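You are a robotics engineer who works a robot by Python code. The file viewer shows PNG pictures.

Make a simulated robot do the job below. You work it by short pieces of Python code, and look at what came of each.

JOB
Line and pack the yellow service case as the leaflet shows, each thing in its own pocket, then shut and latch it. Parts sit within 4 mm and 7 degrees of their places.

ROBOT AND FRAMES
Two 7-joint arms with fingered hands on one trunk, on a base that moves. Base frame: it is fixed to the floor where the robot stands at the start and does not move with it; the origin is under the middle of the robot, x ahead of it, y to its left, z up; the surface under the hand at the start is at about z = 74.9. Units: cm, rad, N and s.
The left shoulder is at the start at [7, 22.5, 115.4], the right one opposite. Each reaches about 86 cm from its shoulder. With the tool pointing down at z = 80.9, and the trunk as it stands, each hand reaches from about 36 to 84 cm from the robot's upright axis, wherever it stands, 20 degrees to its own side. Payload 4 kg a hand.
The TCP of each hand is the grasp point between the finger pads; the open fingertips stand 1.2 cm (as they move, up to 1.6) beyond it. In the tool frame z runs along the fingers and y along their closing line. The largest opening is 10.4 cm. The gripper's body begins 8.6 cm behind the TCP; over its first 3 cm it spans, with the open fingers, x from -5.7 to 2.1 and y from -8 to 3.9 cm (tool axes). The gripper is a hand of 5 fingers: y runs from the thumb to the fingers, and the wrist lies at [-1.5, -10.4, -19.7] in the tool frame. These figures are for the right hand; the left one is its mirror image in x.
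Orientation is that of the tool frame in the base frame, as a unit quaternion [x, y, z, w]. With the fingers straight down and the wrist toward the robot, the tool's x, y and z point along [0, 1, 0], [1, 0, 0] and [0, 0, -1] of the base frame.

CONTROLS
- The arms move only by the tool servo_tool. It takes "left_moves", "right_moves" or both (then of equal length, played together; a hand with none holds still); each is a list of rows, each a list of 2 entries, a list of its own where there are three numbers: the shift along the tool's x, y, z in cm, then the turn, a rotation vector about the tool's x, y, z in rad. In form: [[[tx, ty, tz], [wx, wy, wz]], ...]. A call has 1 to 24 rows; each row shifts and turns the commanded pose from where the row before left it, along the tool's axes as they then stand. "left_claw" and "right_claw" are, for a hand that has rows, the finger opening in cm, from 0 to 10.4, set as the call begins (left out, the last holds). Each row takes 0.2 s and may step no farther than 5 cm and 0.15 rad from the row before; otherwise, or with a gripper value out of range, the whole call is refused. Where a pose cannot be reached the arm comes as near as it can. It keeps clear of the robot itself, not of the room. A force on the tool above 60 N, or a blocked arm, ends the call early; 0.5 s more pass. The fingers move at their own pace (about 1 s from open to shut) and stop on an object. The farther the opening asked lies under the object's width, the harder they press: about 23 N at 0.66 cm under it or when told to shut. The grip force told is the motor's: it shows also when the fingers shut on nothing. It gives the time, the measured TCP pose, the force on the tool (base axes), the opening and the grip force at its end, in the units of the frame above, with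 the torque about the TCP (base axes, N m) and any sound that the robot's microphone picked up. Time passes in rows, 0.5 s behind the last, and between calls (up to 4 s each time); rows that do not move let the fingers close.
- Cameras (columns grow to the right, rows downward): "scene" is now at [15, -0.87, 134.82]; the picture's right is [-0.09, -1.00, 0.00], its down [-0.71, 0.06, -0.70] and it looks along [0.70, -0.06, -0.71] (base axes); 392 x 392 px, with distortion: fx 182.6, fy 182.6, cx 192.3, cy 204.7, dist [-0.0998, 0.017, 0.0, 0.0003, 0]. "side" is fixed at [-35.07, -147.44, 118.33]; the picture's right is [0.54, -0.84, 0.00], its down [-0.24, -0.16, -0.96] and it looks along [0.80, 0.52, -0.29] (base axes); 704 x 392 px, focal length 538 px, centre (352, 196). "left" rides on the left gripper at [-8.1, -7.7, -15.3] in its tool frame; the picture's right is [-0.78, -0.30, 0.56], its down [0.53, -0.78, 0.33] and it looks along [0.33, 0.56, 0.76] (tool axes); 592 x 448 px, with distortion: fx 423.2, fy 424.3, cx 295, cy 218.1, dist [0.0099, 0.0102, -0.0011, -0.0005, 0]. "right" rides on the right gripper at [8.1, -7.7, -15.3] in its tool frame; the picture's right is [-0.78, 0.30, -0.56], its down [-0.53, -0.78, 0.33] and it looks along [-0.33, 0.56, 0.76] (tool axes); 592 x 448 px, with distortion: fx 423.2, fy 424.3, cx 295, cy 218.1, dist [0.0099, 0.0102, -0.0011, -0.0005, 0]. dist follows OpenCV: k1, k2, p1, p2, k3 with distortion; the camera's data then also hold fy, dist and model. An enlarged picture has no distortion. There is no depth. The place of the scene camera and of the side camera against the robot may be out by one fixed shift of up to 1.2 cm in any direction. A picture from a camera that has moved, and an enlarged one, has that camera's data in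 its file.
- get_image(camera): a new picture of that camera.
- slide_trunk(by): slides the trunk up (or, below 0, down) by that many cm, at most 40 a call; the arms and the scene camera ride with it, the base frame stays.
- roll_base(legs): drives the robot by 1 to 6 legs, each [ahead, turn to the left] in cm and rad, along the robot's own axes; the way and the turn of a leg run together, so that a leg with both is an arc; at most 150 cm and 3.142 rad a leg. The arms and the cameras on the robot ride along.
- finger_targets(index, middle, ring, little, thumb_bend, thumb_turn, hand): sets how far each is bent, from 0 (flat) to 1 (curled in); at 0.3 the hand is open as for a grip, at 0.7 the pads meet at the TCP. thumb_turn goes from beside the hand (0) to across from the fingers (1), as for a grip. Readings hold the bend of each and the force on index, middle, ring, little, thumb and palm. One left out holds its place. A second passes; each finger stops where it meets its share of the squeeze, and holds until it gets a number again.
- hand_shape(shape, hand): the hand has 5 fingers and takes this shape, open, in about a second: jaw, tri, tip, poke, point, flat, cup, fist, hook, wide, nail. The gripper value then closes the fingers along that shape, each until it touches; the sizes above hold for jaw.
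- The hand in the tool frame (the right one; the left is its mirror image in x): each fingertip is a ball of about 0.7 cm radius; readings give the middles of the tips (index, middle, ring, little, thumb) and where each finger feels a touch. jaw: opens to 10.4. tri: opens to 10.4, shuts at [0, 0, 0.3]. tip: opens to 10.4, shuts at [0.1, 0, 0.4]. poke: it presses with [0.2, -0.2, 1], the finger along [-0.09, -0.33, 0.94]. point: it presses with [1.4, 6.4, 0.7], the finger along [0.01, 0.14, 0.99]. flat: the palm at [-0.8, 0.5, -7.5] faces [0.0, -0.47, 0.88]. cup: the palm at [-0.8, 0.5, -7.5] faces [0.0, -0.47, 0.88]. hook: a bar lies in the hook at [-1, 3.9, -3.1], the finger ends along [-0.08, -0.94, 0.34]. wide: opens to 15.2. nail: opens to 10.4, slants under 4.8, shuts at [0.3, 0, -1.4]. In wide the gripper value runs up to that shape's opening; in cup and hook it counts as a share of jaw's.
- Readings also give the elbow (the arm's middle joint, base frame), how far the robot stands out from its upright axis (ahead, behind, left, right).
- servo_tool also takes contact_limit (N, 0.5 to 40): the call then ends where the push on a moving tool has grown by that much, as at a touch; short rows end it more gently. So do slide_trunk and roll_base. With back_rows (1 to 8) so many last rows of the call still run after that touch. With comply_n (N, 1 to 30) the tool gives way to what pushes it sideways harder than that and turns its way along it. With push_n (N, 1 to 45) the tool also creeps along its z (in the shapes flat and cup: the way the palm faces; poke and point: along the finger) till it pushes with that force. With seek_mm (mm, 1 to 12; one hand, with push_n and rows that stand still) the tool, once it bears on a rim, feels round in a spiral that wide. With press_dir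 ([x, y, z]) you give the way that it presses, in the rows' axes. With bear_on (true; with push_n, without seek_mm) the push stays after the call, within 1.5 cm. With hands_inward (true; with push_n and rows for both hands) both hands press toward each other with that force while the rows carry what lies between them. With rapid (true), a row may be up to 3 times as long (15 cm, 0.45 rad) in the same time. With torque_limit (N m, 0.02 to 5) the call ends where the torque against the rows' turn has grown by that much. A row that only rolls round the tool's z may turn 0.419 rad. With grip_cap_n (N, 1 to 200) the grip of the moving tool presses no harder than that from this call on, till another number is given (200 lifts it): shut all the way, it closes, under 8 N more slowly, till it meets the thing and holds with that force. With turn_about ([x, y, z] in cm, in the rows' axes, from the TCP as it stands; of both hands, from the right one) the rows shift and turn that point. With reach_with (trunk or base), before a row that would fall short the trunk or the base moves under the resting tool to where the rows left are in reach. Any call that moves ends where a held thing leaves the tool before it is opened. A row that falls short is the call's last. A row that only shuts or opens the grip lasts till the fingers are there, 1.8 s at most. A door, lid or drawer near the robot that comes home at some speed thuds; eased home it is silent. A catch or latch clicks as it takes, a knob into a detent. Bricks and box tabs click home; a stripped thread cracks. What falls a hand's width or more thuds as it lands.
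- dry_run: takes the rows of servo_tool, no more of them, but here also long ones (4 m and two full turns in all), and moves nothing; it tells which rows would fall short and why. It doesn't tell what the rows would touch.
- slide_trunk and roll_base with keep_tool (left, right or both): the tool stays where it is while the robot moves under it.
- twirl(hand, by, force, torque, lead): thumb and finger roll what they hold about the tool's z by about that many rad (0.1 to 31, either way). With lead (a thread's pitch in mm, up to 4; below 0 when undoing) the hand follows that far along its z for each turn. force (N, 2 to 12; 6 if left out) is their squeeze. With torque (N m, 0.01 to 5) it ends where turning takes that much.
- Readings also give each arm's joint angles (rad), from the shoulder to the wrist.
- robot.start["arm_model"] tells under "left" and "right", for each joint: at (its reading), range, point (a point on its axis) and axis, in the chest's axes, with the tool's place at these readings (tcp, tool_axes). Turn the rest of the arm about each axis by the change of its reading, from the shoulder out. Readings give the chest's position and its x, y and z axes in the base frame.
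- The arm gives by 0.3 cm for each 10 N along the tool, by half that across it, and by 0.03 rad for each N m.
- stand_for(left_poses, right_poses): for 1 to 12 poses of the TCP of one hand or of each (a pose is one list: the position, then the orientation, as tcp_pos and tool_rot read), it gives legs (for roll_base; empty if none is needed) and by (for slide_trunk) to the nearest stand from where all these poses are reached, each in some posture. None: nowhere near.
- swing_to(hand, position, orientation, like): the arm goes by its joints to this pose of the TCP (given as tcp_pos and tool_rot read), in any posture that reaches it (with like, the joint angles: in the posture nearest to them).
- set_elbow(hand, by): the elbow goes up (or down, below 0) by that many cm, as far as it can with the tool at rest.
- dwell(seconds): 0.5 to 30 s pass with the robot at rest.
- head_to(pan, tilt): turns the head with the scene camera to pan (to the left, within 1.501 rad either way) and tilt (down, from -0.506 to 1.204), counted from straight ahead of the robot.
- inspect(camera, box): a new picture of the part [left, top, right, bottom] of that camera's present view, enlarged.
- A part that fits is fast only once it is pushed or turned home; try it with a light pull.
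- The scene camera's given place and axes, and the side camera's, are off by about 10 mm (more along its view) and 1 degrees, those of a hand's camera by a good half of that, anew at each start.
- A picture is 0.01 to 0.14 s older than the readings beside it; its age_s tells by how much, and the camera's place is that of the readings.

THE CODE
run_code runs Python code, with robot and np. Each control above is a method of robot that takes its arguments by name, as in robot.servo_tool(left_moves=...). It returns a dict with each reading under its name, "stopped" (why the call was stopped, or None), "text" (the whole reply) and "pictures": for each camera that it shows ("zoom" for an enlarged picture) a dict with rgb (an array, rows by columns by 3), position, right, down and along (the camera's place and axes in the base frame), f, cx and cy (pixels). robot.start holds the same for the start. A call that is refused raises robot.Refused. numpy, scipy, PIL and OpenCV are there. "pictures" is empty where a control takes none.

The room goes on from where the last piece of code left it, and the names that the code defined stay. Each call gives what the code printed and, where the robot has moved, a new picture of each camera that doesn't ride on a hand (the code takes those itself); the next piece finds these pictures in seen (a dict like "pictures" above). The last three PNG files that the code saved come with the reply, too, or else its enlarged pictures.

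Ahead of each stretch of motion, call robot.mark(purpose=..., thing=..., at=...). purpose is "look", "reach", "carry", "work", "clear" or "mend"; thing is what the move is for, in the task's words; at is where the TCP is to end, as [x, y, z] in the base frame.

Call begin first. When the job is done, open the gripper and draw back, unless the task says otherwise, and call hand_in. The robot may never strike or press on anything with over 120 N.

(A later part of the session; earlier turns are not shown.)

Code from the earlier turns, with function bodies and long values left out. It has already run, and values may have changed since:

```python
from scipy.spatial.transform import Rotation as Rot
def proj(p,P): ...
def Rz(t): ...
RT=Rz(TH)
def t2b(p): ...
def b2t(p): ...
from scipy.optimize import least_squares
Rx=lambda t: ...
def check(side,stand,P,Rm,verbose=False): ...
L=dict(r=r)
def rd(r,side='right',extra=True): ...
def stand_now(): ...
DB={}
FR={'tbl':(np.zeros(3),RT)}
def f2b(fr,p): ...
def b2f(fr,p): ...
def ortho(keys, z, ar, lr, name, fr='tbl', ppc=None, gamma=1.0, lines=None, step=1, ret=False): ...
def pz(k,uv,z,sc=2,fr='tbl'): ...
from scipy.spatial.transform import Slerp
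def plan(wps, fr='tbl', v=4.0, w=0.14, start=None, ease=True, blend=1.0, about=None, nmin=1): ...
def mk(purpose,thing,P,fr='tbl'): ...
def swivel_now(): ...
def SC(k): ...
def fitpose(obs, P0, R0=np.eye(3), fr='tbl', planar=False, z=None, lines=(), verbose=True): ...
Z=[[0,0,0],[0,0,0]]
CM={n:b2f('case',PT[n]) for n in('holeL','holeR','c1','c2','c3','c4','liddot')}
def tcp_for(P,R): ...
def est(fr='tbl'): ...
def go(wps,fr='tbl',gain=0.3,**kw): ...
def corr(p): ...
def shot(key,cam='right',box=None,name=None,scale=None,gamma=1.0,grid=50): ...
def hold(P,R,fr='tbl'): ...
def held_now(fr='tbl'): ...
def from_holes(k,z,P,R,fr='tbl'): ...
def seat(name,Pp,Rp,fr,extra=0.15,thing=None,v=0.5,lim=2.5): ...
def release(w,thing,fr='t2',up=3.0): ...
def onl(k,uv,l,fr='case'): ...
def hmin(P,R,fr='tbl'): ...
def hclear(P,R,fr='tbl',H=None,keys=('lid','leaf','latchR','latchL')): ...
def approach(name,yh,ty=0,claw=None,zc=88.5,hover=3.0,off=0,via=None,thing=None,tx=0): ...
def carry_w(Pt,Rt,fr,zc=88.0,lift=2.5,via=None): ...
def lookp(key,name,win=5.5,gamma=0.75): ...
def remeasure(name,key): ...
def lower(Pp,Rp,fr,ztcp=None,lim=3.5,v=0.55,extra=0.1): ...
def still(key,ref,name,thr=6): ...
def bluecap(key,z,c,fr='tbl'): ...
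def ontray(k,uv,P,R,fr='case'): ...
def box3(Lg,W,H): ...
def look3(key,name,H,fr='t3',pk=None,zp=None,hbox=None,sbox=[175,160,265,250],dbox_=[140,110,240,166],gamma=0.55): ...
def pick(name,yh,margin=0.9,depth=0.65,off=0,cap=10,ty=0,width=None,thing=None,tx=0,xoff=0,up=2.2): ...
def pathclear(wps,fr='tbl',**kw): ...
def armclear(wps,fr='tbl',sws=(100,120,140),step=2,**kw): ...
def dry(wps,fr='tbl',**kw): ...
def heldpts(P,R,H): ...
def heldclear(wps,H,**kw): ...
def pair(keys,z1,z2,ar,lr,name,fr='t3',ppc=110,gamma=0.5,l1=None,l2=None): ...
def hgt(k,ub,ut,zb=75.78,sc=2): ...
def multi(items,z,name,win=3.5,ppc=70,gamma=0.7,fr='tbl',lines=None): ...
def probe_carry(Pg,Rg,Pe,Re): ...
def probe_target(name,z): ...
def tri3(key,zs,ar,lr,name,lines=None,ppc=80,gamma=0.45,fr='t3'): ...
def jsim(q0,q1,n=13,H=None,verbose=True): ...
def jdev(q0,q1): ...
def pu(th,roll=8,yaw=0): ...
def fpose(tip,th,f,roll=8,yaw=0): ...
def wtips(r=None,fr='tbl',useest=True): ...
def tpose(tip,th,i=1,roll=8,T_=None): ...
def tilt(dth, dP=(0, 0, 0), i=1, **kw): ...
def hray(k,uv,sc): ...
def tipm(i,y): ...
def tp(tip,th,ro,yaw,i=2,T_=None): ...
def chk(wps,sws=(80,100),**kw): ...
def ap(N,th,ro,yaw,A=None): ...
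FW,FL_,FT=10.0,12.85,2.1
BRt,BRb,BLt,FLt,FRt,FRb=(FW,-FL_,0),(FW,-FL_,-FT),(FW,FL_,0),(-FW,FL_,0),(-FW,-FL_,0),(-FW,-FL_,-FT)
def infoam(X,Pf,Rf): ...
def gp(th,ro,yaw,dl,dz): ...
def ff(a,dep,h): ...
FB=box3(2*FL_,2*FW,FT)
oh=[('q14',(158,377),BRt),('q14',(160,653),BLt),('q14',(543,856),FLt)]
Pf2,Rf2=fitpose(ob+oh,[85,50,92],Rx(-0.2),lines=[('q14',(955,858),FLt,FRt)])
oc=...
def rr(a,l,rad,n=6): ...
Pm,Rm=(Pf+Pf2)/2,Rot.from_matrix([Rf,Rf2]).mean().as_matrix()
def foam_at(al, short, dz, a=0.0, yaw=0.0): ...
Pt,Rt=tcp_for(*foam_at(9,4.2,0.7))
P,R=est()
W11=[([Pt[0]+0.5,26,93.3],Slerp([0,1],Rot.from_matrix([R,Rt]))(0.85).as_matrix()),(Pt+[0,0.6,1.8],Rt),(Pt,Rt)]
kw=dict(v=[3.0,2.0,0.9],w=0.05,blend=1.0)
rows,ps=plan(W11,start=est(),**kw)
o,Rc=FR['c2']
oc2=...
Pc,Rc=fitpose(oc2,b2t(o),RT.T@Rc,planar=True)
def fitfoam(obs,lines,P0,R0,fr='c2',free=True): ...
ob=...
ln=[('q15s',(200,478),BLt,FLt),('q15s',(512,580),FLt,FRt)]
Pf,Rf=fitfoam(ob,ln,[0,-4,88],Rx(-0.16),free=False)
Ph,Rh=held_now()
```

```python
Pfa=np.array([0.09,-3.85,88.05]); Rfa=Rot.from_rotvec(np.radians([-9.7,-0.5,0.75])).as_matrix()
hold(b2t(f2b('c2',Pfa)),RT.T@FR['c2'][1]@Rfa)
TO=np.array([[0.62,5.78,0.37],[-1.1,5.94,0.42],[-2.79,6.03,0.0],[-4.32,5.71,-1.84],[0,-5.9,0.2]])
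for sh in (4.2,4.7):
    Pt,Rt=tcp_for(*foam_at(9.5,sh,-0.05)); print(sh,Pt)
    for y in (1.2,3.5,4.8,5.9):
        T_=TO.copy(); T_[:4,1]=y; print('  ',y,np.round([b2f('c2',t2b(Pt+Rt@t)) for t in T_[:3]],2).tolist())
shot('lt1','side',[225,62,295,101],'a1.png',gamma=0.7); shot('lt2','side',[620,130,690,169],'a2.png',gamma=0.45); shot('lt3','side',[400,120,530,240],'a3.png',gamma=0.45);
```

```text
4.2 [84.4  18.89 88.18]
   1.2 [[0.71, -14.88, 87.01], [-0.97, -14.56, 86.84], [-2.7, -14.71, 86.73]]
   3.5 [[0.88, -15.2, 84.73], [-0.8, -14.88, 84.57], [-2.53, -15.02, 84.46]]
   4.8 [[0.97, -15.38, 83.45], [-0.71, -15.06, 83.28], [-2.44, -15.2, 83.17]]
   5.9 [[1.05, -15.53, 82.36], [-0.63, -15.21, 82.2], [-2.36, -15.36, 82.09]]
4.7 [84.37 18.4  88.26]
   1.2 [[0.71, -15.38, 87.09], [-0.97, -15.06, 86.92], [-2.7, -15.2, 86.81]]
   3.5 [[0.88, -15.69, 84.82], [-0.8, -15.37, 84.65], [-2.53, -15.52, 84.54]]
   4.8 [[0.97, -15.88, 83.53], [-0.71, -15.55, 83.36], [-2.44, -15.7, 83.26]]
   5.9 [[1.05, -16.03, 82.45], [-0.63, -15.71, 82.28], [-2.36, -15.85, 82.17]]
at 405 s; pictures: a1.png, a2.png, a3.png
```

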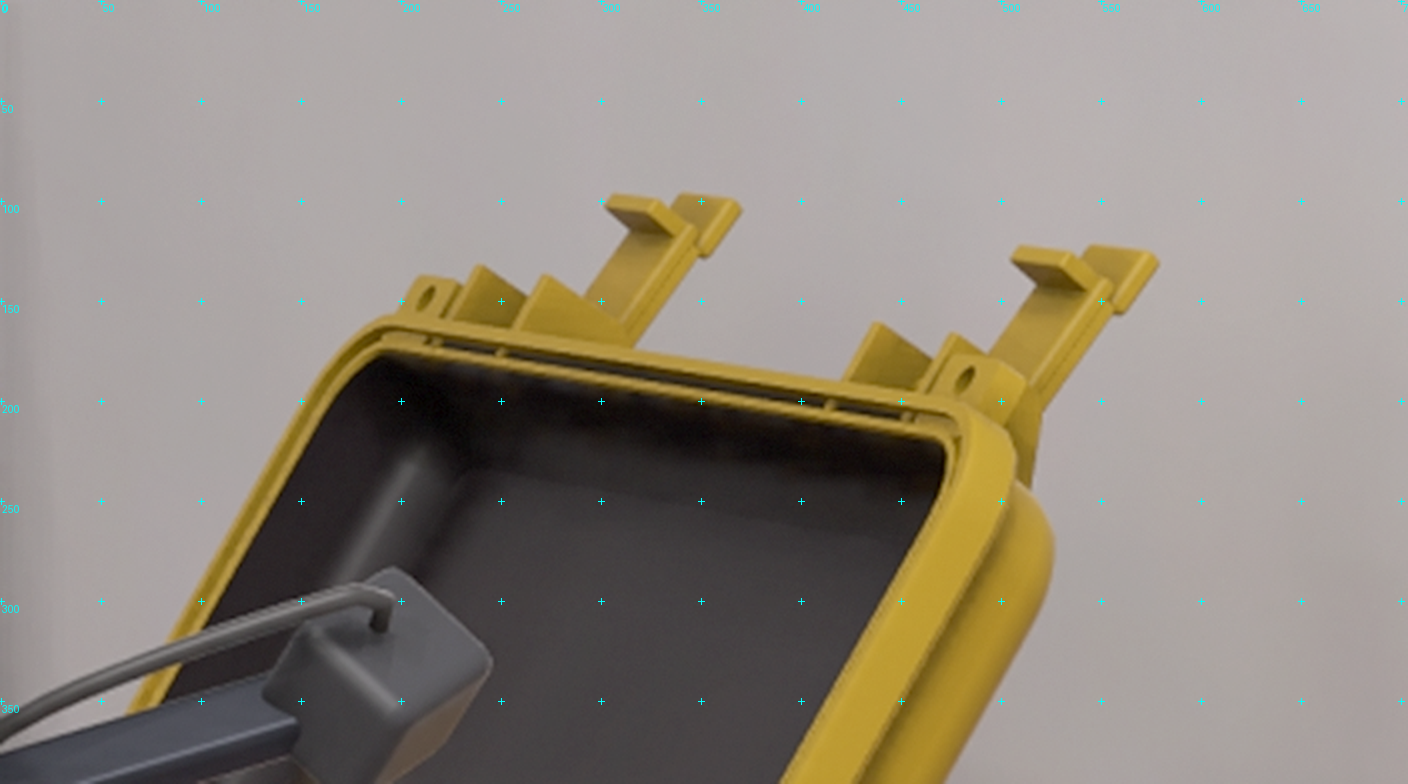

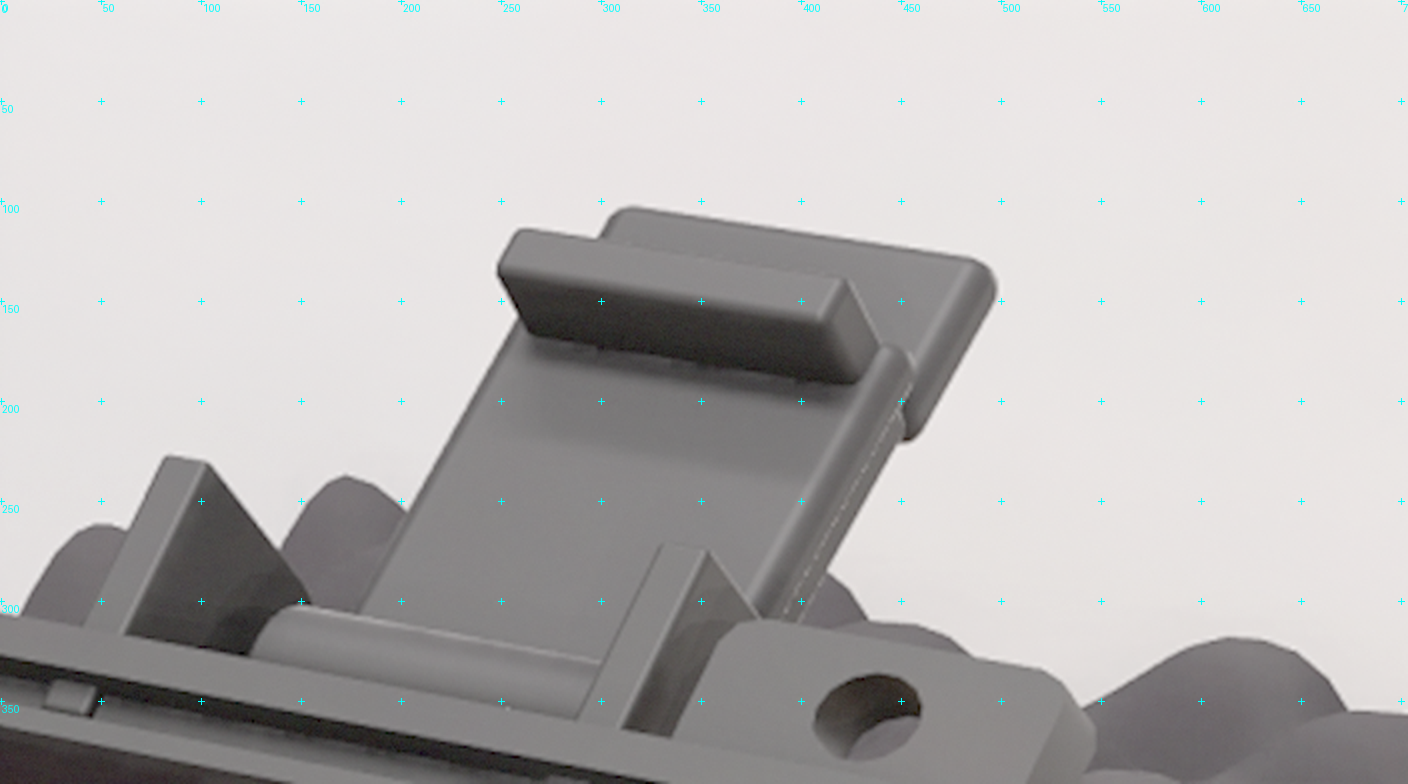

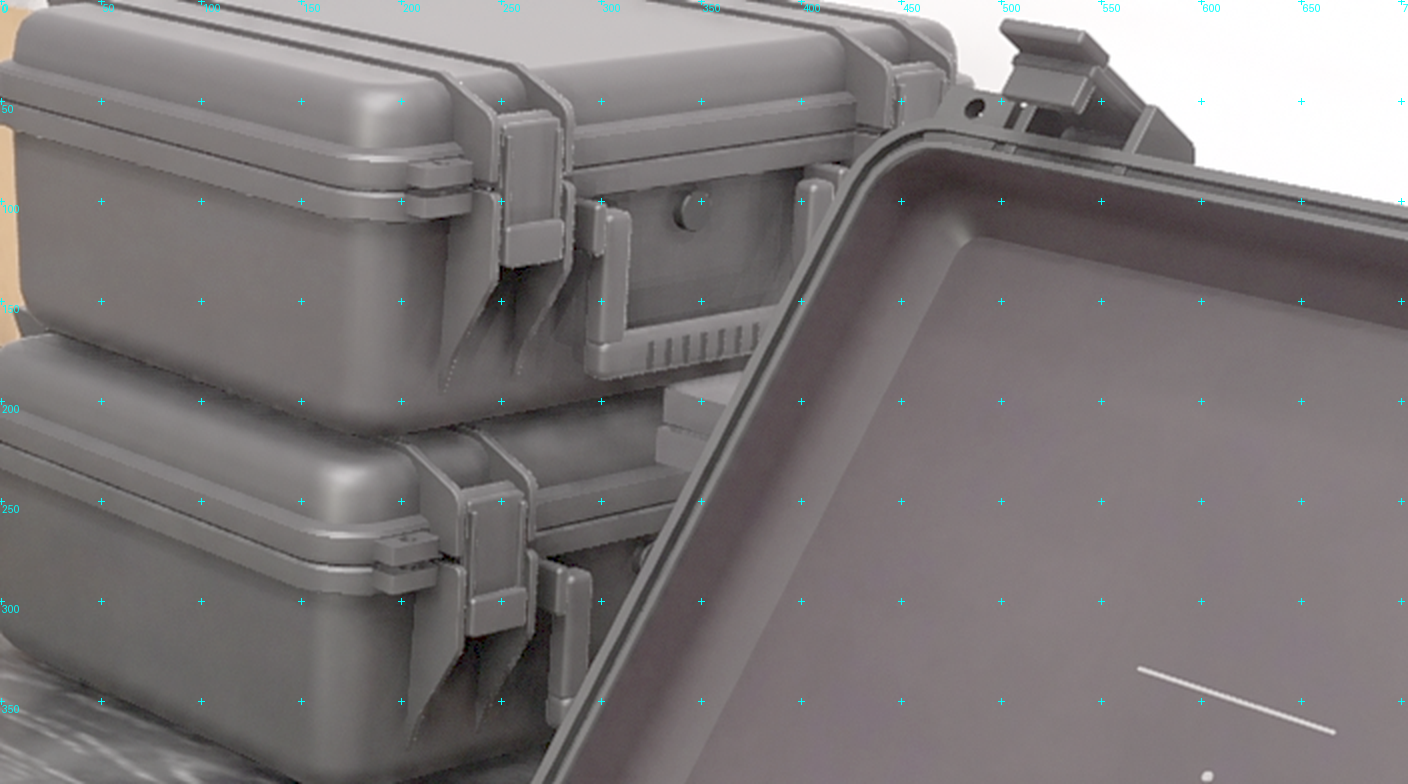

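```python
Pt,Rt=tcp_for(*foam_at(9.5,4.6,-0.05))
mk('carry','lid foam',Pt)
r=go([(Pt,Rt)],v=0.3,w=0.02,nmin=3,contact_limit=3)
mk('clear','lid foam',Pt)
r=rd(robot.servo_tool(right_moves=[Z]*5,right_claw=10.4)); print(r['right_fingertips'])
shot('q16','right',None,'a1.png',gamma=0.5); shot('q16d','side',[135,100,255,167],'a3.png',gamma=0.55); shot('q16s','scene',[180,165,275,250],'a2.png',gamma=0.6);
```

```text
t 406.4 stop None | tcp [ 85.68 -10.63  88.26] tbl [84.35 18.43 88.26] F [0.2, -0.1, 0.5] T [-0.05, 0.06, -0.02] w 1.14 gf 15.8
   q [1.719, 2.412, -2.173, 1.843, -1.018, 0.56, -1.288] elb [ 54.85 -14.7  114.78] chest [24.5, 10.81, 119.39] ff [7.0, 5.3, 2.1, 0.8, 14.9, 0.0] clear {'table': (22.5, 7.9), 'case': (22.3, 1.6)}
   right_touch [[0.59, 0.8, 0.45], [-1.1, 0.66, 0.36], [-2.66, 0.48, -0.04], [-4.18, 0.37, -1.33], [-0.2, -1.38, 0.27]]
   rows 4 tbl [84.35 18.43 88.26] err [-0.03 -0.06  0.02] rot err [-0.02 -0.21 -0.07]
t 408.9 stop None | tcp [ 85.68 -10.63  88.25] tbl [84.35 18.43 88.25] F [0.6, -1.1, 0.9] T [0.0, 0.01, -0.01] w 10.4 gf 0.1
   q [1.721, 2.414, -2.173, 1.843, -1.018, 0.562, -1.29] elb [ 54.68 -14.76 114.71] chest [24.5, 10.8, 119.39] ff [0.1, 0.0, 0.0, 0.0, 0.0, 0.0] clear {'table': (22.5, 7.9), 'case': (22.3, 1.7)}
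[[0.63, 5.9, 0.35], [-1.08, 5.96, 0.4], [-2.81, 6.05, 0.0], [-4.28, 5.75, -1.94], [-0.08, -5.9, 0.26]]
at 409 s; pictures: scene, side, a1.png, a3.png, a2.png
```

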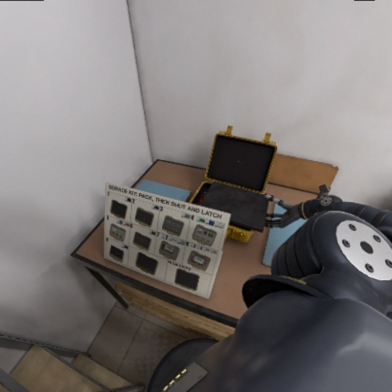

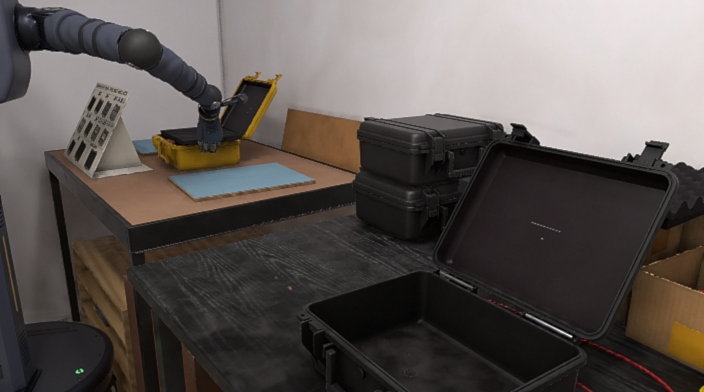

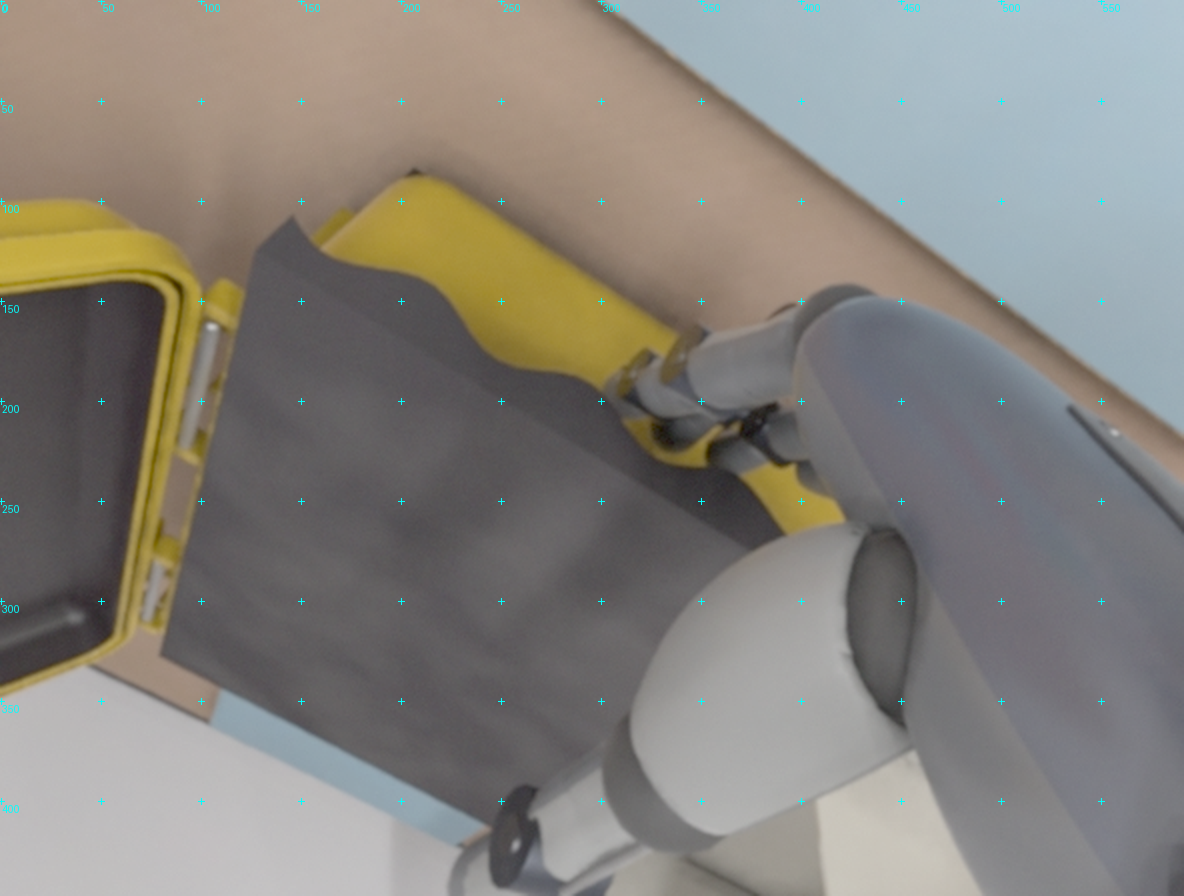

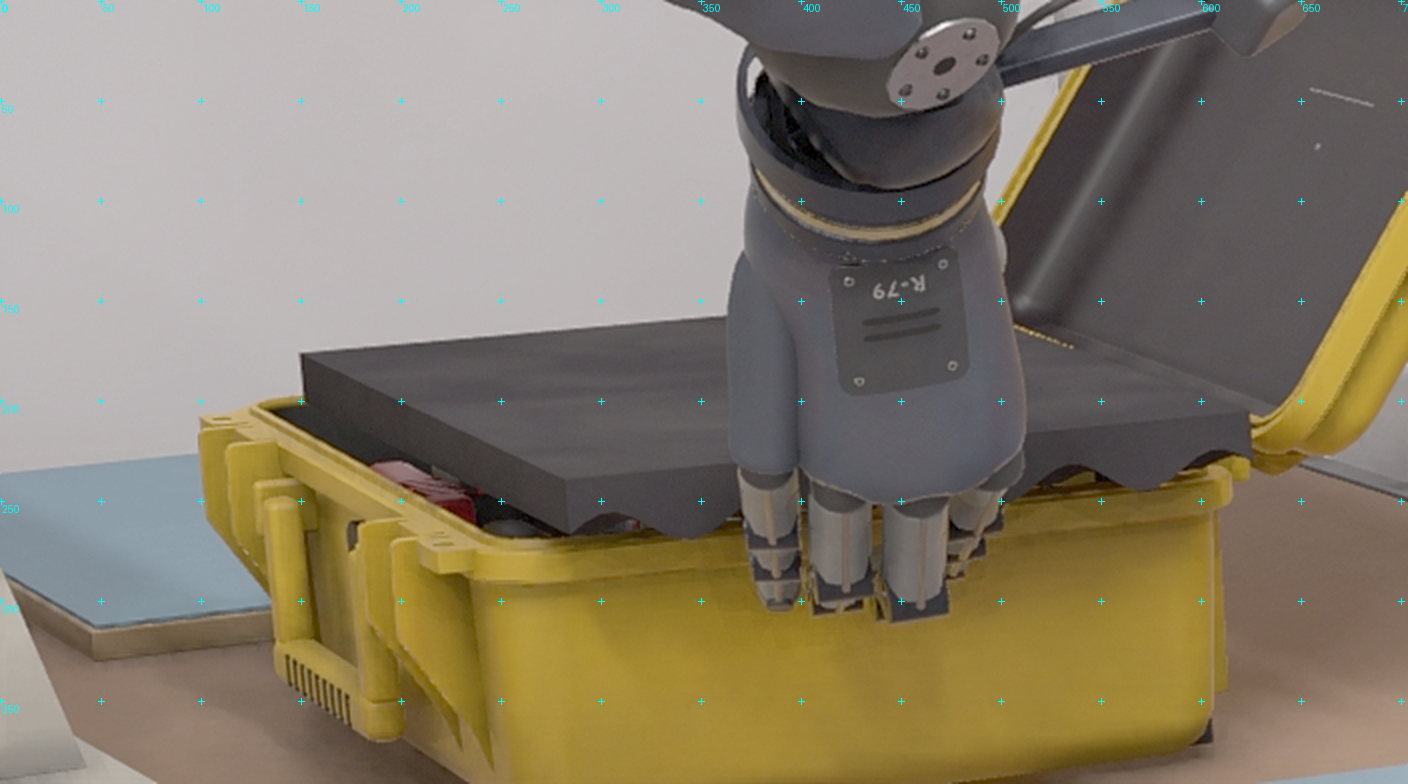

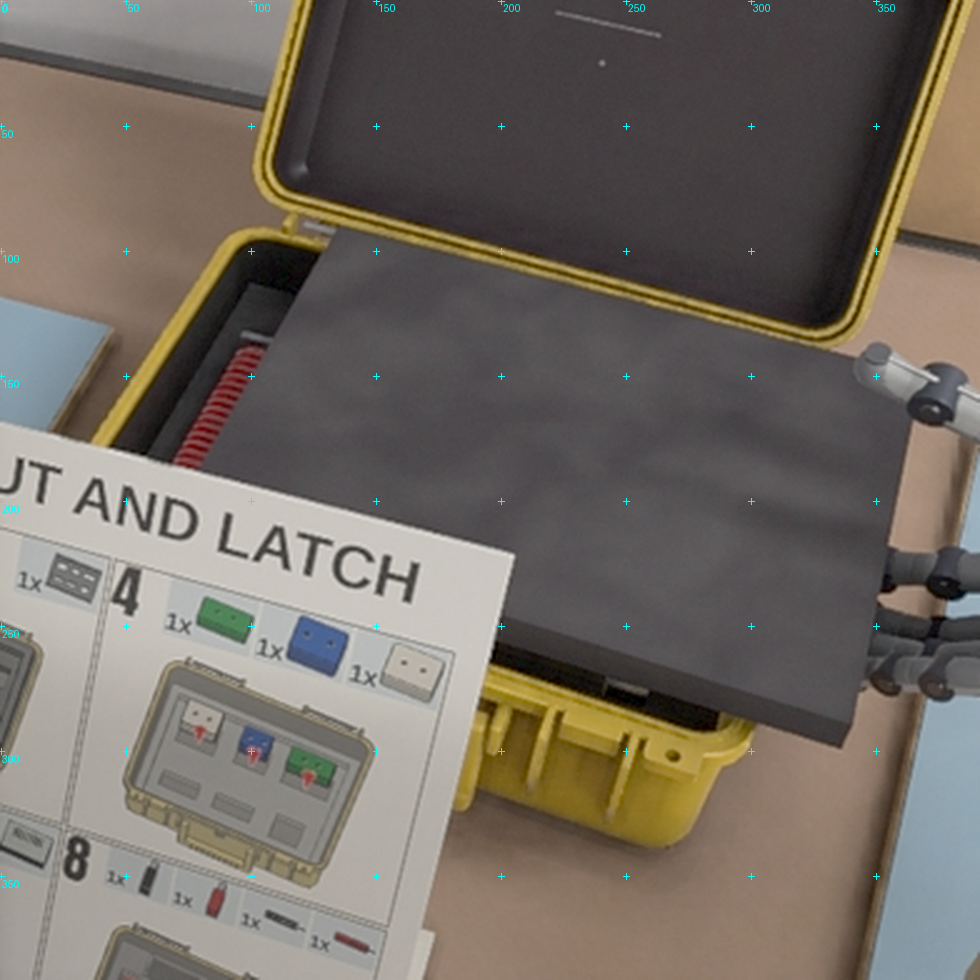

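```python
FW,FL_=9.87,12.7
BRt,BRb,BLt,FLt,FRt,FRb=(FW,-FL_,0),(FW,-FL_,-FT),(FW,FL_,0),(-FW,FL_,0),(-FW,-FL_,0),(-FW,-FL_,-FT)
oc3=[('q16d',(222,418),CM['holeL']),('q16d',(443,541),CM['holeR']),('q16d',(1317,146),CM['liddot']),('q16s',(673,756),CM['holeR']),('q16s',(602,63),CM['liddot'])]
Pc,Rc=fitpose(oc3,b2t(o),RT.T@Rc,planar=True)
ob=[('q16d',(301,353),FLt),('q16d',(566,480),FRt),('q16d',(1250,411),BRt),('q16s',(339,228),BLt),('q16s',(852,724),FRt)]
ln=[('q16s',(205,472),BLt,FLt),('q16s',(911,425),BRt,FRt),('q16s',(850,357),BLt,BRt),('q16s',(498,620),FLt,FRt),('q16d',(726,316),FLt,BLt)]
fitfoam(ob,ln,[0,-4.6,85.7],np.eye(3)); Pf,Rf=fitfoam(ob,ln,[0,-4.6,85.7],np.eye(3),free=False)
print('hand cam', [np.round(pz('q16',uv,85.7,2,'c2'),2).tolist() for uv in [(256,251),(750,552),(161,655),(488,828)]])
print(np.round([b2f('c2',t2b(t)) for t in wtips()],2))
ortho('q16s',85.7,(-14,14),(-19,15),'a2.png','c2',gamma=0.6,lines=[[(Pf+Rf@m)[:2] for m in (BRt,BLt,FLt,FRt,BRt)]])
ortho('q16',85.7,(-14,14),(-19,15),'a1.png','c2',gamma=0.5,lines=[[(Pf+Rf@m)[:2] for m in (BRt,BLt,FLt,FRt,BRt)]])
```

```text
fit [85.32 33.78  0.  ] rot [ 0.    0.   -3.63] res [ 0.43  0.41 -0.03  2.03 -0.16 -0.8  -0.36 -0.05 -0.21 -0.08]
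foam [ 0.03 -4.33 85.66] rot [-0.15  0.    0.82] half sizes 9.839858798488695 12.754412984134865 res [-1.26  0.78  0.21  0.34 -0.44  0.16  1.44 -0.59  0.05  0.07 -0.77 -0.03  0.09  2.42 -0.34]
foam [ 0.04 -4.34 85.67] rot [-0.11  0.04  0.89] half sizes 9.869756523924854 12.700198263356345 res [-1.53  0.69 -0.1   0.27  0.06  0.2   1.96 -0.63 -0.33  0.01 -0.12 -0.58  0.29  2.32 -0.35]
hand cam [[10.01, -16.64, 85.7], [-2.92, -16.75, 85.7], [9.6, 8.3, 85.7], [-6.73, 8.68, 85.7]]
[[  1.06 -15.97  82.44]
 [ -0.61 -15.66  82.21]
 [ -2.37 -15.79  82.01]
 [ -4.17 -17.41  82.4 ]
 [ -0.52 -14.31  94.04]]
at 409 s; pictures: a2.png, a1.png
```

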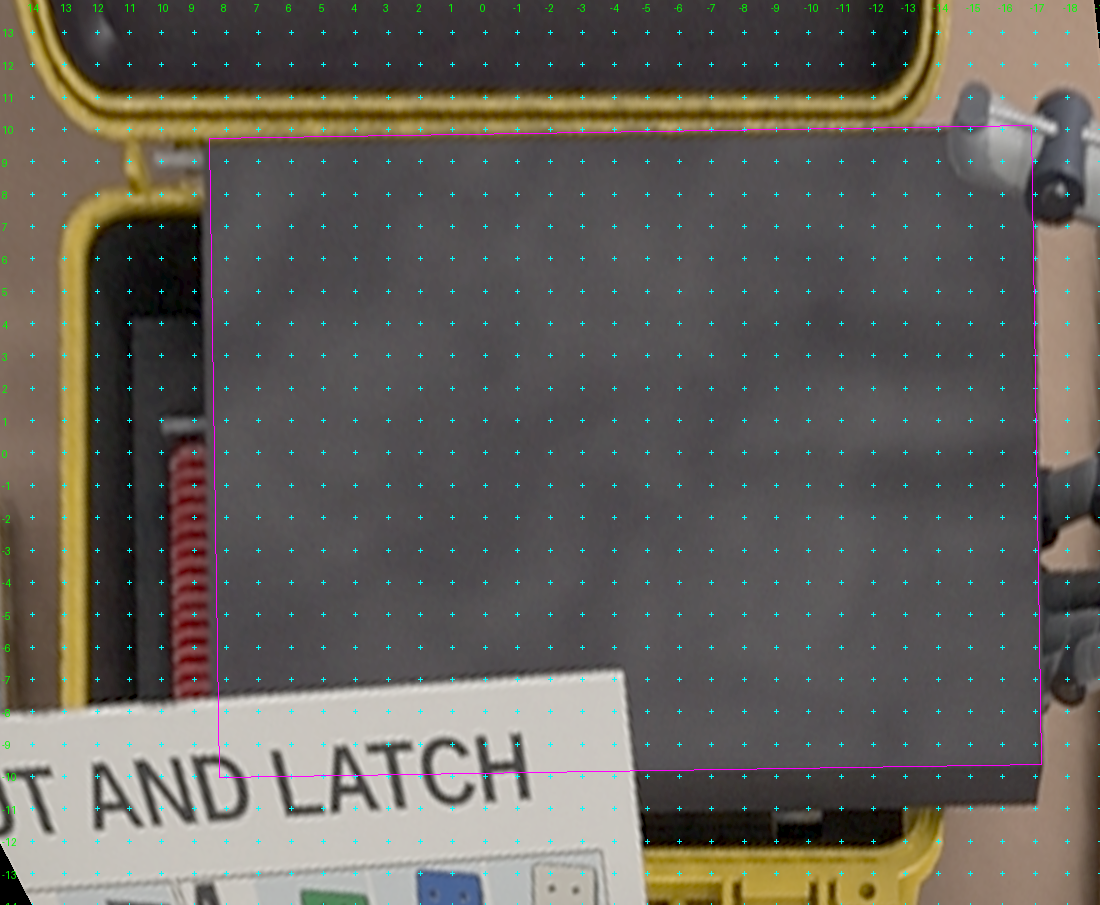

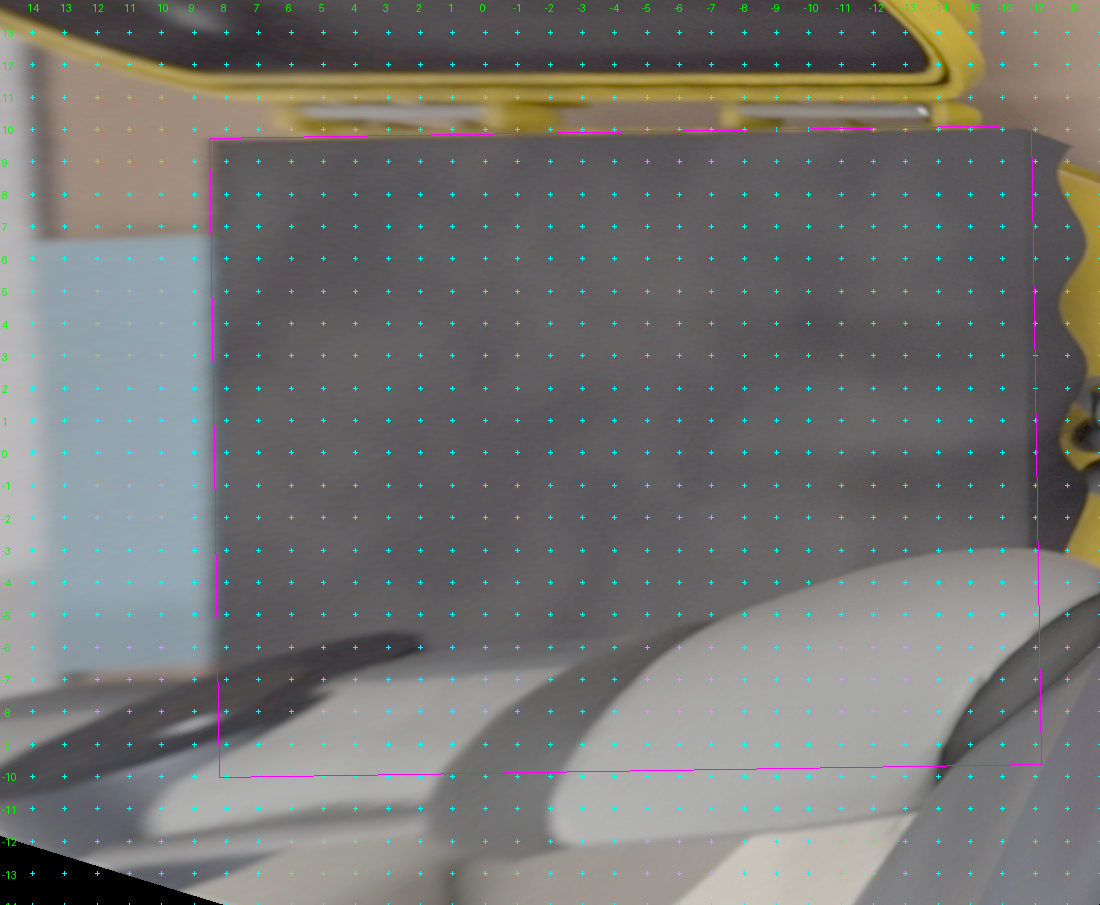

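```python
T_=np.array(L['r']['right_fingertips']); P,R=est('c2'); Tm=T_[1]
R2=pu(12,8,0)
def mp(tip,R_): return np.array(tip,float)-R_@Tm,R_
print(np.round((T_-Tm)@R2.T,2).tolist())
W12=[mp((-0.2,-18.45,82.3),R),mp((0.3,-18.65,85.15),R2),mp((0.3,-17.8,85.15),R2),mp((0.1,-13.8,85.15),R2)]
kw=dict(v=[1.1,1.1,0.6,0.55],w=0.04,blend=0.45,about=Tm)
rows,ps=plan(W12,'c2',start=est('c2'),**kw)
print([np.round(P_+R_@Tm,1).tolist() for P_,R_ in ps])
if dry(W12,'c2',**kw):
    mk('work','lid foam',W12[-1][0],'c2')
    r=go(W12,'c2',contact_limit=4,**kw); print(np.round([b2f('c2',t2b(t)) for t in wtips(useest=False)],2))
    shot('q17','right',None,'a1.png',gamma=0.5); shot('q17d','side',[135,100,255,167],'a3.png',gamma=0.55); shot('q17s','scene',[180,165,275,250],'a2.png',gamma=0.6);
```

```text
[[1.69, -0.27, 0.12], [0.0, 0.0, 0.0], [-1.77, -0.17, -0.06], [-3.49, -1.79, 0.59], [0.97, 2.19, 11.66]]
[[-0.6, -15.7, 82.2], [-0.5, -16.2, 82.2], [-0.4, -17.3, 82.3], [-0.2, -18.3, 82.4], [-0.0, -18.5, 83.3], [0.2, -18.6, 84.3], [0.3, -18.5, 85.1], [0.3, -17.9, 85.1], [0.3, -17.4, 85.1], [0.3, -16.8, 85.1], [0.2, -16.3, 85.1], [0.2, -15.7, 85.1], [0.2, -15.2, 85.1], [0.1, -14.6, 85.1], [0.1, -14.1, 85.1], [0.1, -13.8, 85.1]]
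15 every row is in reach

t 413.4 stop None | tcp [87.76 -8.9  91.2 ] tbl [85.73 20.76 91.2 ] F [-0.1, 0.9, -0.4] T [0.01, 0.0, -0.02] w 10.4 gf 0.1
   q [1.518, 2.267, -2.018, 1.848, -0.962, 0.585, -1.134] elb [ 59.14 -13.26 119.8 ] chest [24.48, 10.73, 119.76] ff [0.0, 0.0, 0.0, 0.0, 0.0, 0.0] clear {'case': (23.6, 3.6)}
   rows 15 c2 [  1.17 -13.04  91.2 ] err [0.06 0.06 0.11] rot err [-0.03  0.02  0.3 ]
[[  1.76 -14.06  85.48]
 [  0.16 -13.75  85.26]
 [ -1.61 -13.93  85.2 ]
 [ -3.32 -15.55  85.85]
 [  1.12 -11.54  96.91]]
at 413 s; pictures: scene, side, a1.png, a3.png, a2.png
```

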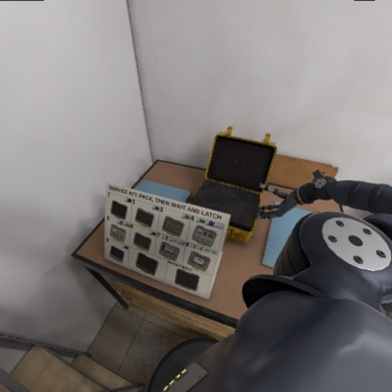

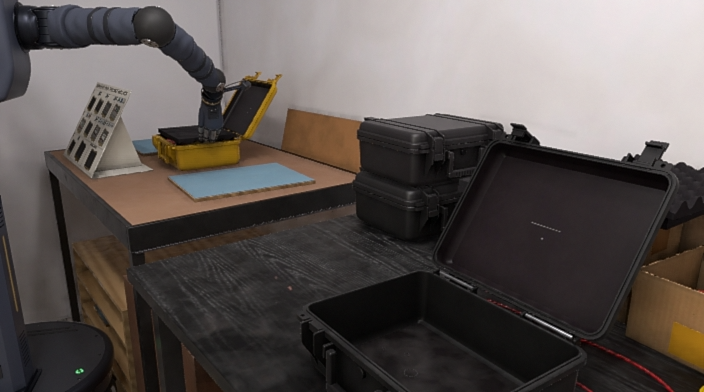

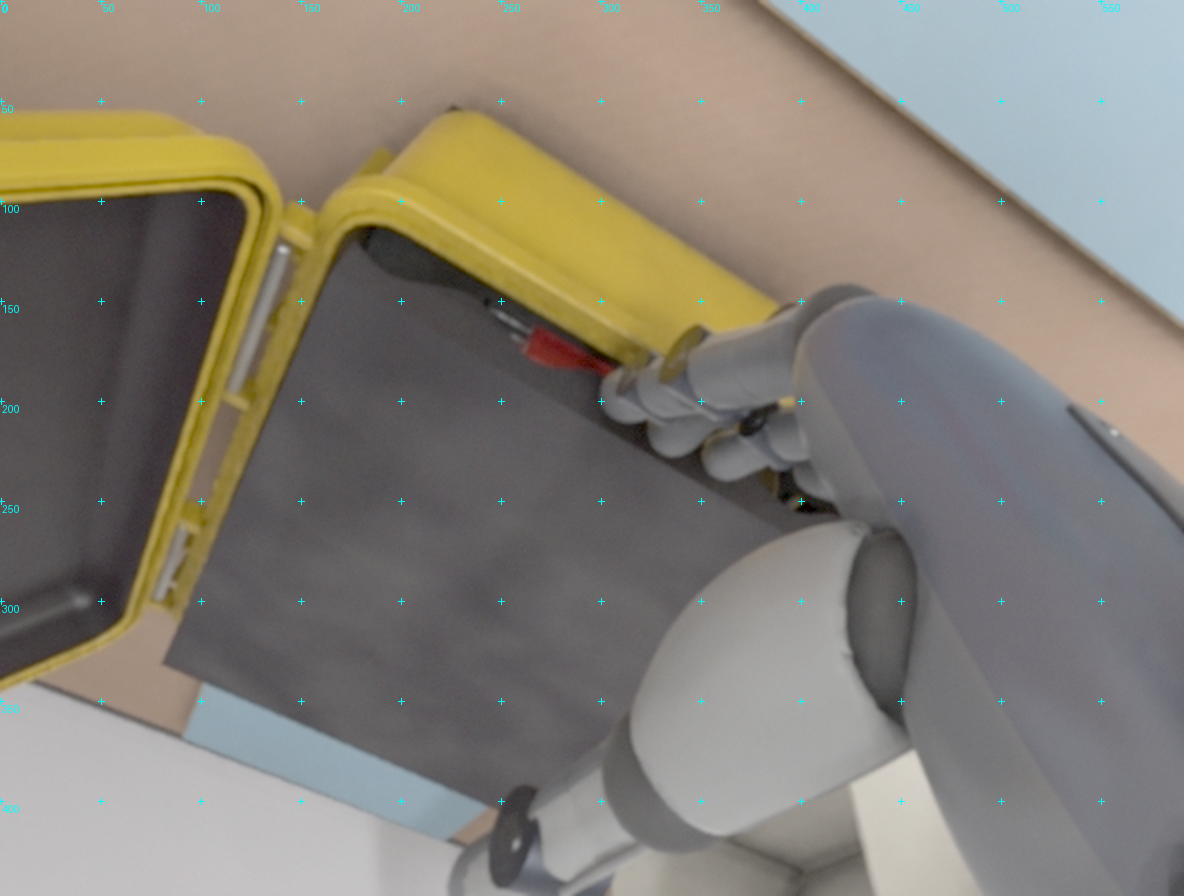

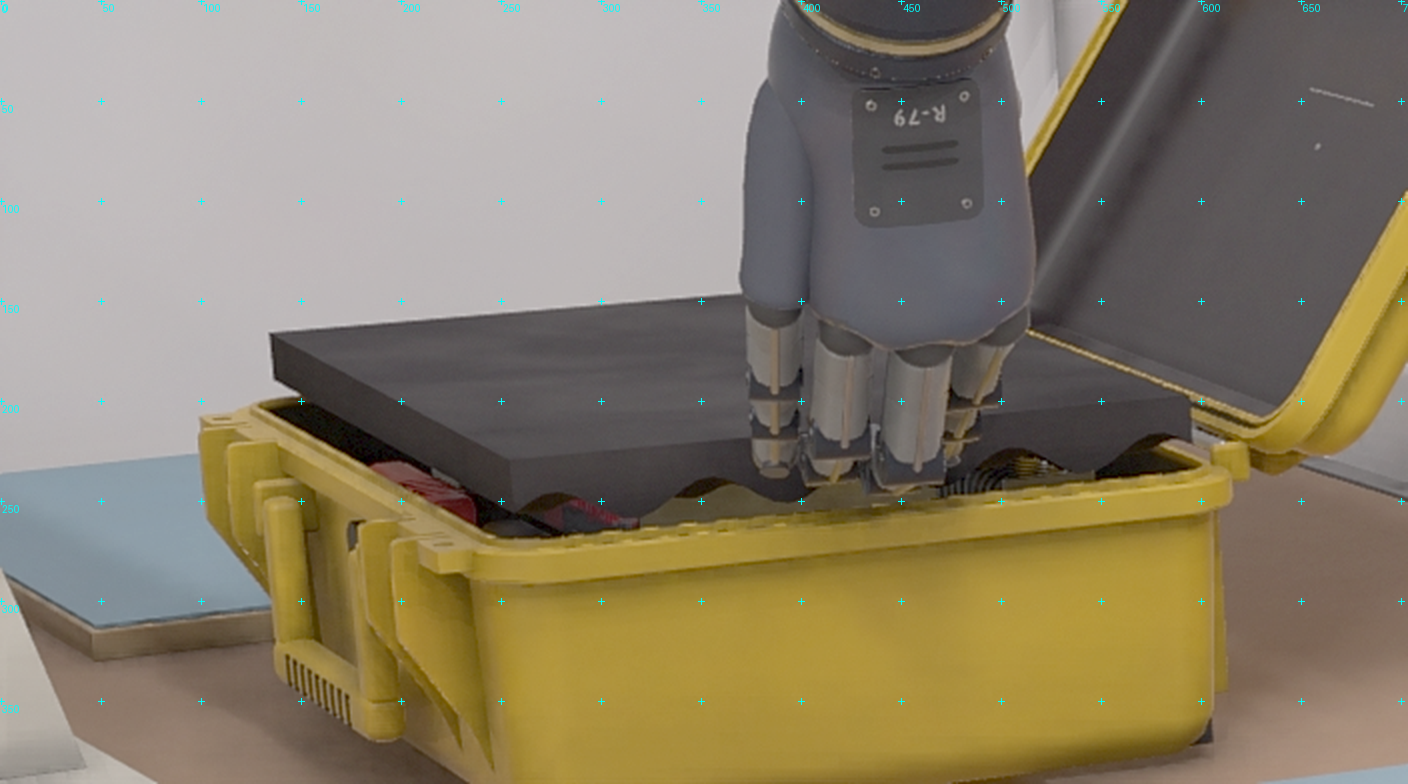

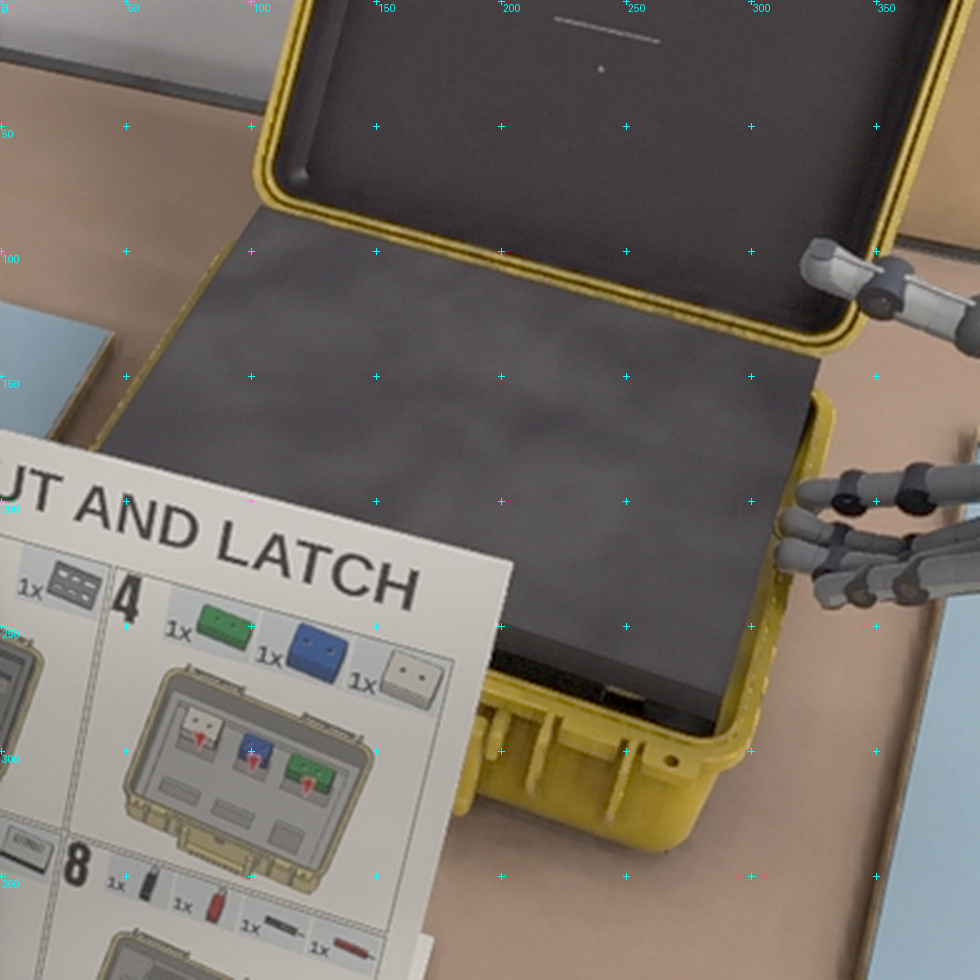

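```python
oc4=[('q17d',(222,418),CM['holeL']),('q17d',(443,541),CM['holeR']),('q17d',(1317,146),CM['liddot']),('q17s',(671,761),CM['holeR']),('q17s',(601,69),CM['liddot'])]
Pc,Rc=fitpose(oc4,b2t(o),RT.T@Rc,planar=True)
ob=[('q17d',(269,333),FLt),('q17d',(509,459),FRt),('q17d',(1190,395),BRt),('q17s',(260,207),BLt),('q17s',(821,359),BRt),('q17s',(724,694),FRt)]
ln=[('q17s',(100,448),BLt,FLt),('q17s',(498,620),FLt,FRt),('q17d',(742,294),FLt,BLt)]
fitfoam(ob,ln,[0,0,85.7],np.eye(3)); Pf,Rf=fitfoam(ob,ln,[0,0,85.7],np.eye(3),free=False)
box=[(m[0],m[1]) for m in (BRt,BLt,FLt,FRt,BRt)]
ortho('q17s',85.7,(-14,14),(-17,17),'a2.png','c2',gamma=0.6,lines=[box])
ortho('q17',85.7,(-14,14),(-17,17),'a1.png','c2',gamma=0.5,lines=[box])
ortho('q17',83.5,(-14,14),(-17,17),'a3.png','c2',gamma=0.5,lines=[rr(10.35,13.35,1.2),rr(11.3,14.3,2)])
```

```text
fit [85.32 33.78  0.  ] rot [ 0.    0.   -3.63] res [ 0.47  0.39 -0.05  2.02 -0.14 -0.8  -0.34  0.05 -0.3  -0.11]
foam [ 0.07 -0.09 85.63] rot [-0.03  0.11 -0.35] half sizes 9.853357818545328 12.836445244632495 res [-0.31  0.03  0.42 -0.17 -0.17 -0.    0.45 -0.34  0.08  0.06 -0.23  0.28 -0.24  0.01 -0.22]
foam [ 0.06 -0.13 85.65] rot [ 0.1   0.15 -0.2 ] half sizes 9.869933235273002 12.700498258727293 res [-0.43 -0.22  0.31 -0.2  -0.18  0.04  1.59 -0.14 -1.06 -0.36 -1.01 -0.02  1.36  0.   -0.04]
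at 413 s; pictures: a2.png, a1.png, a3.png
```

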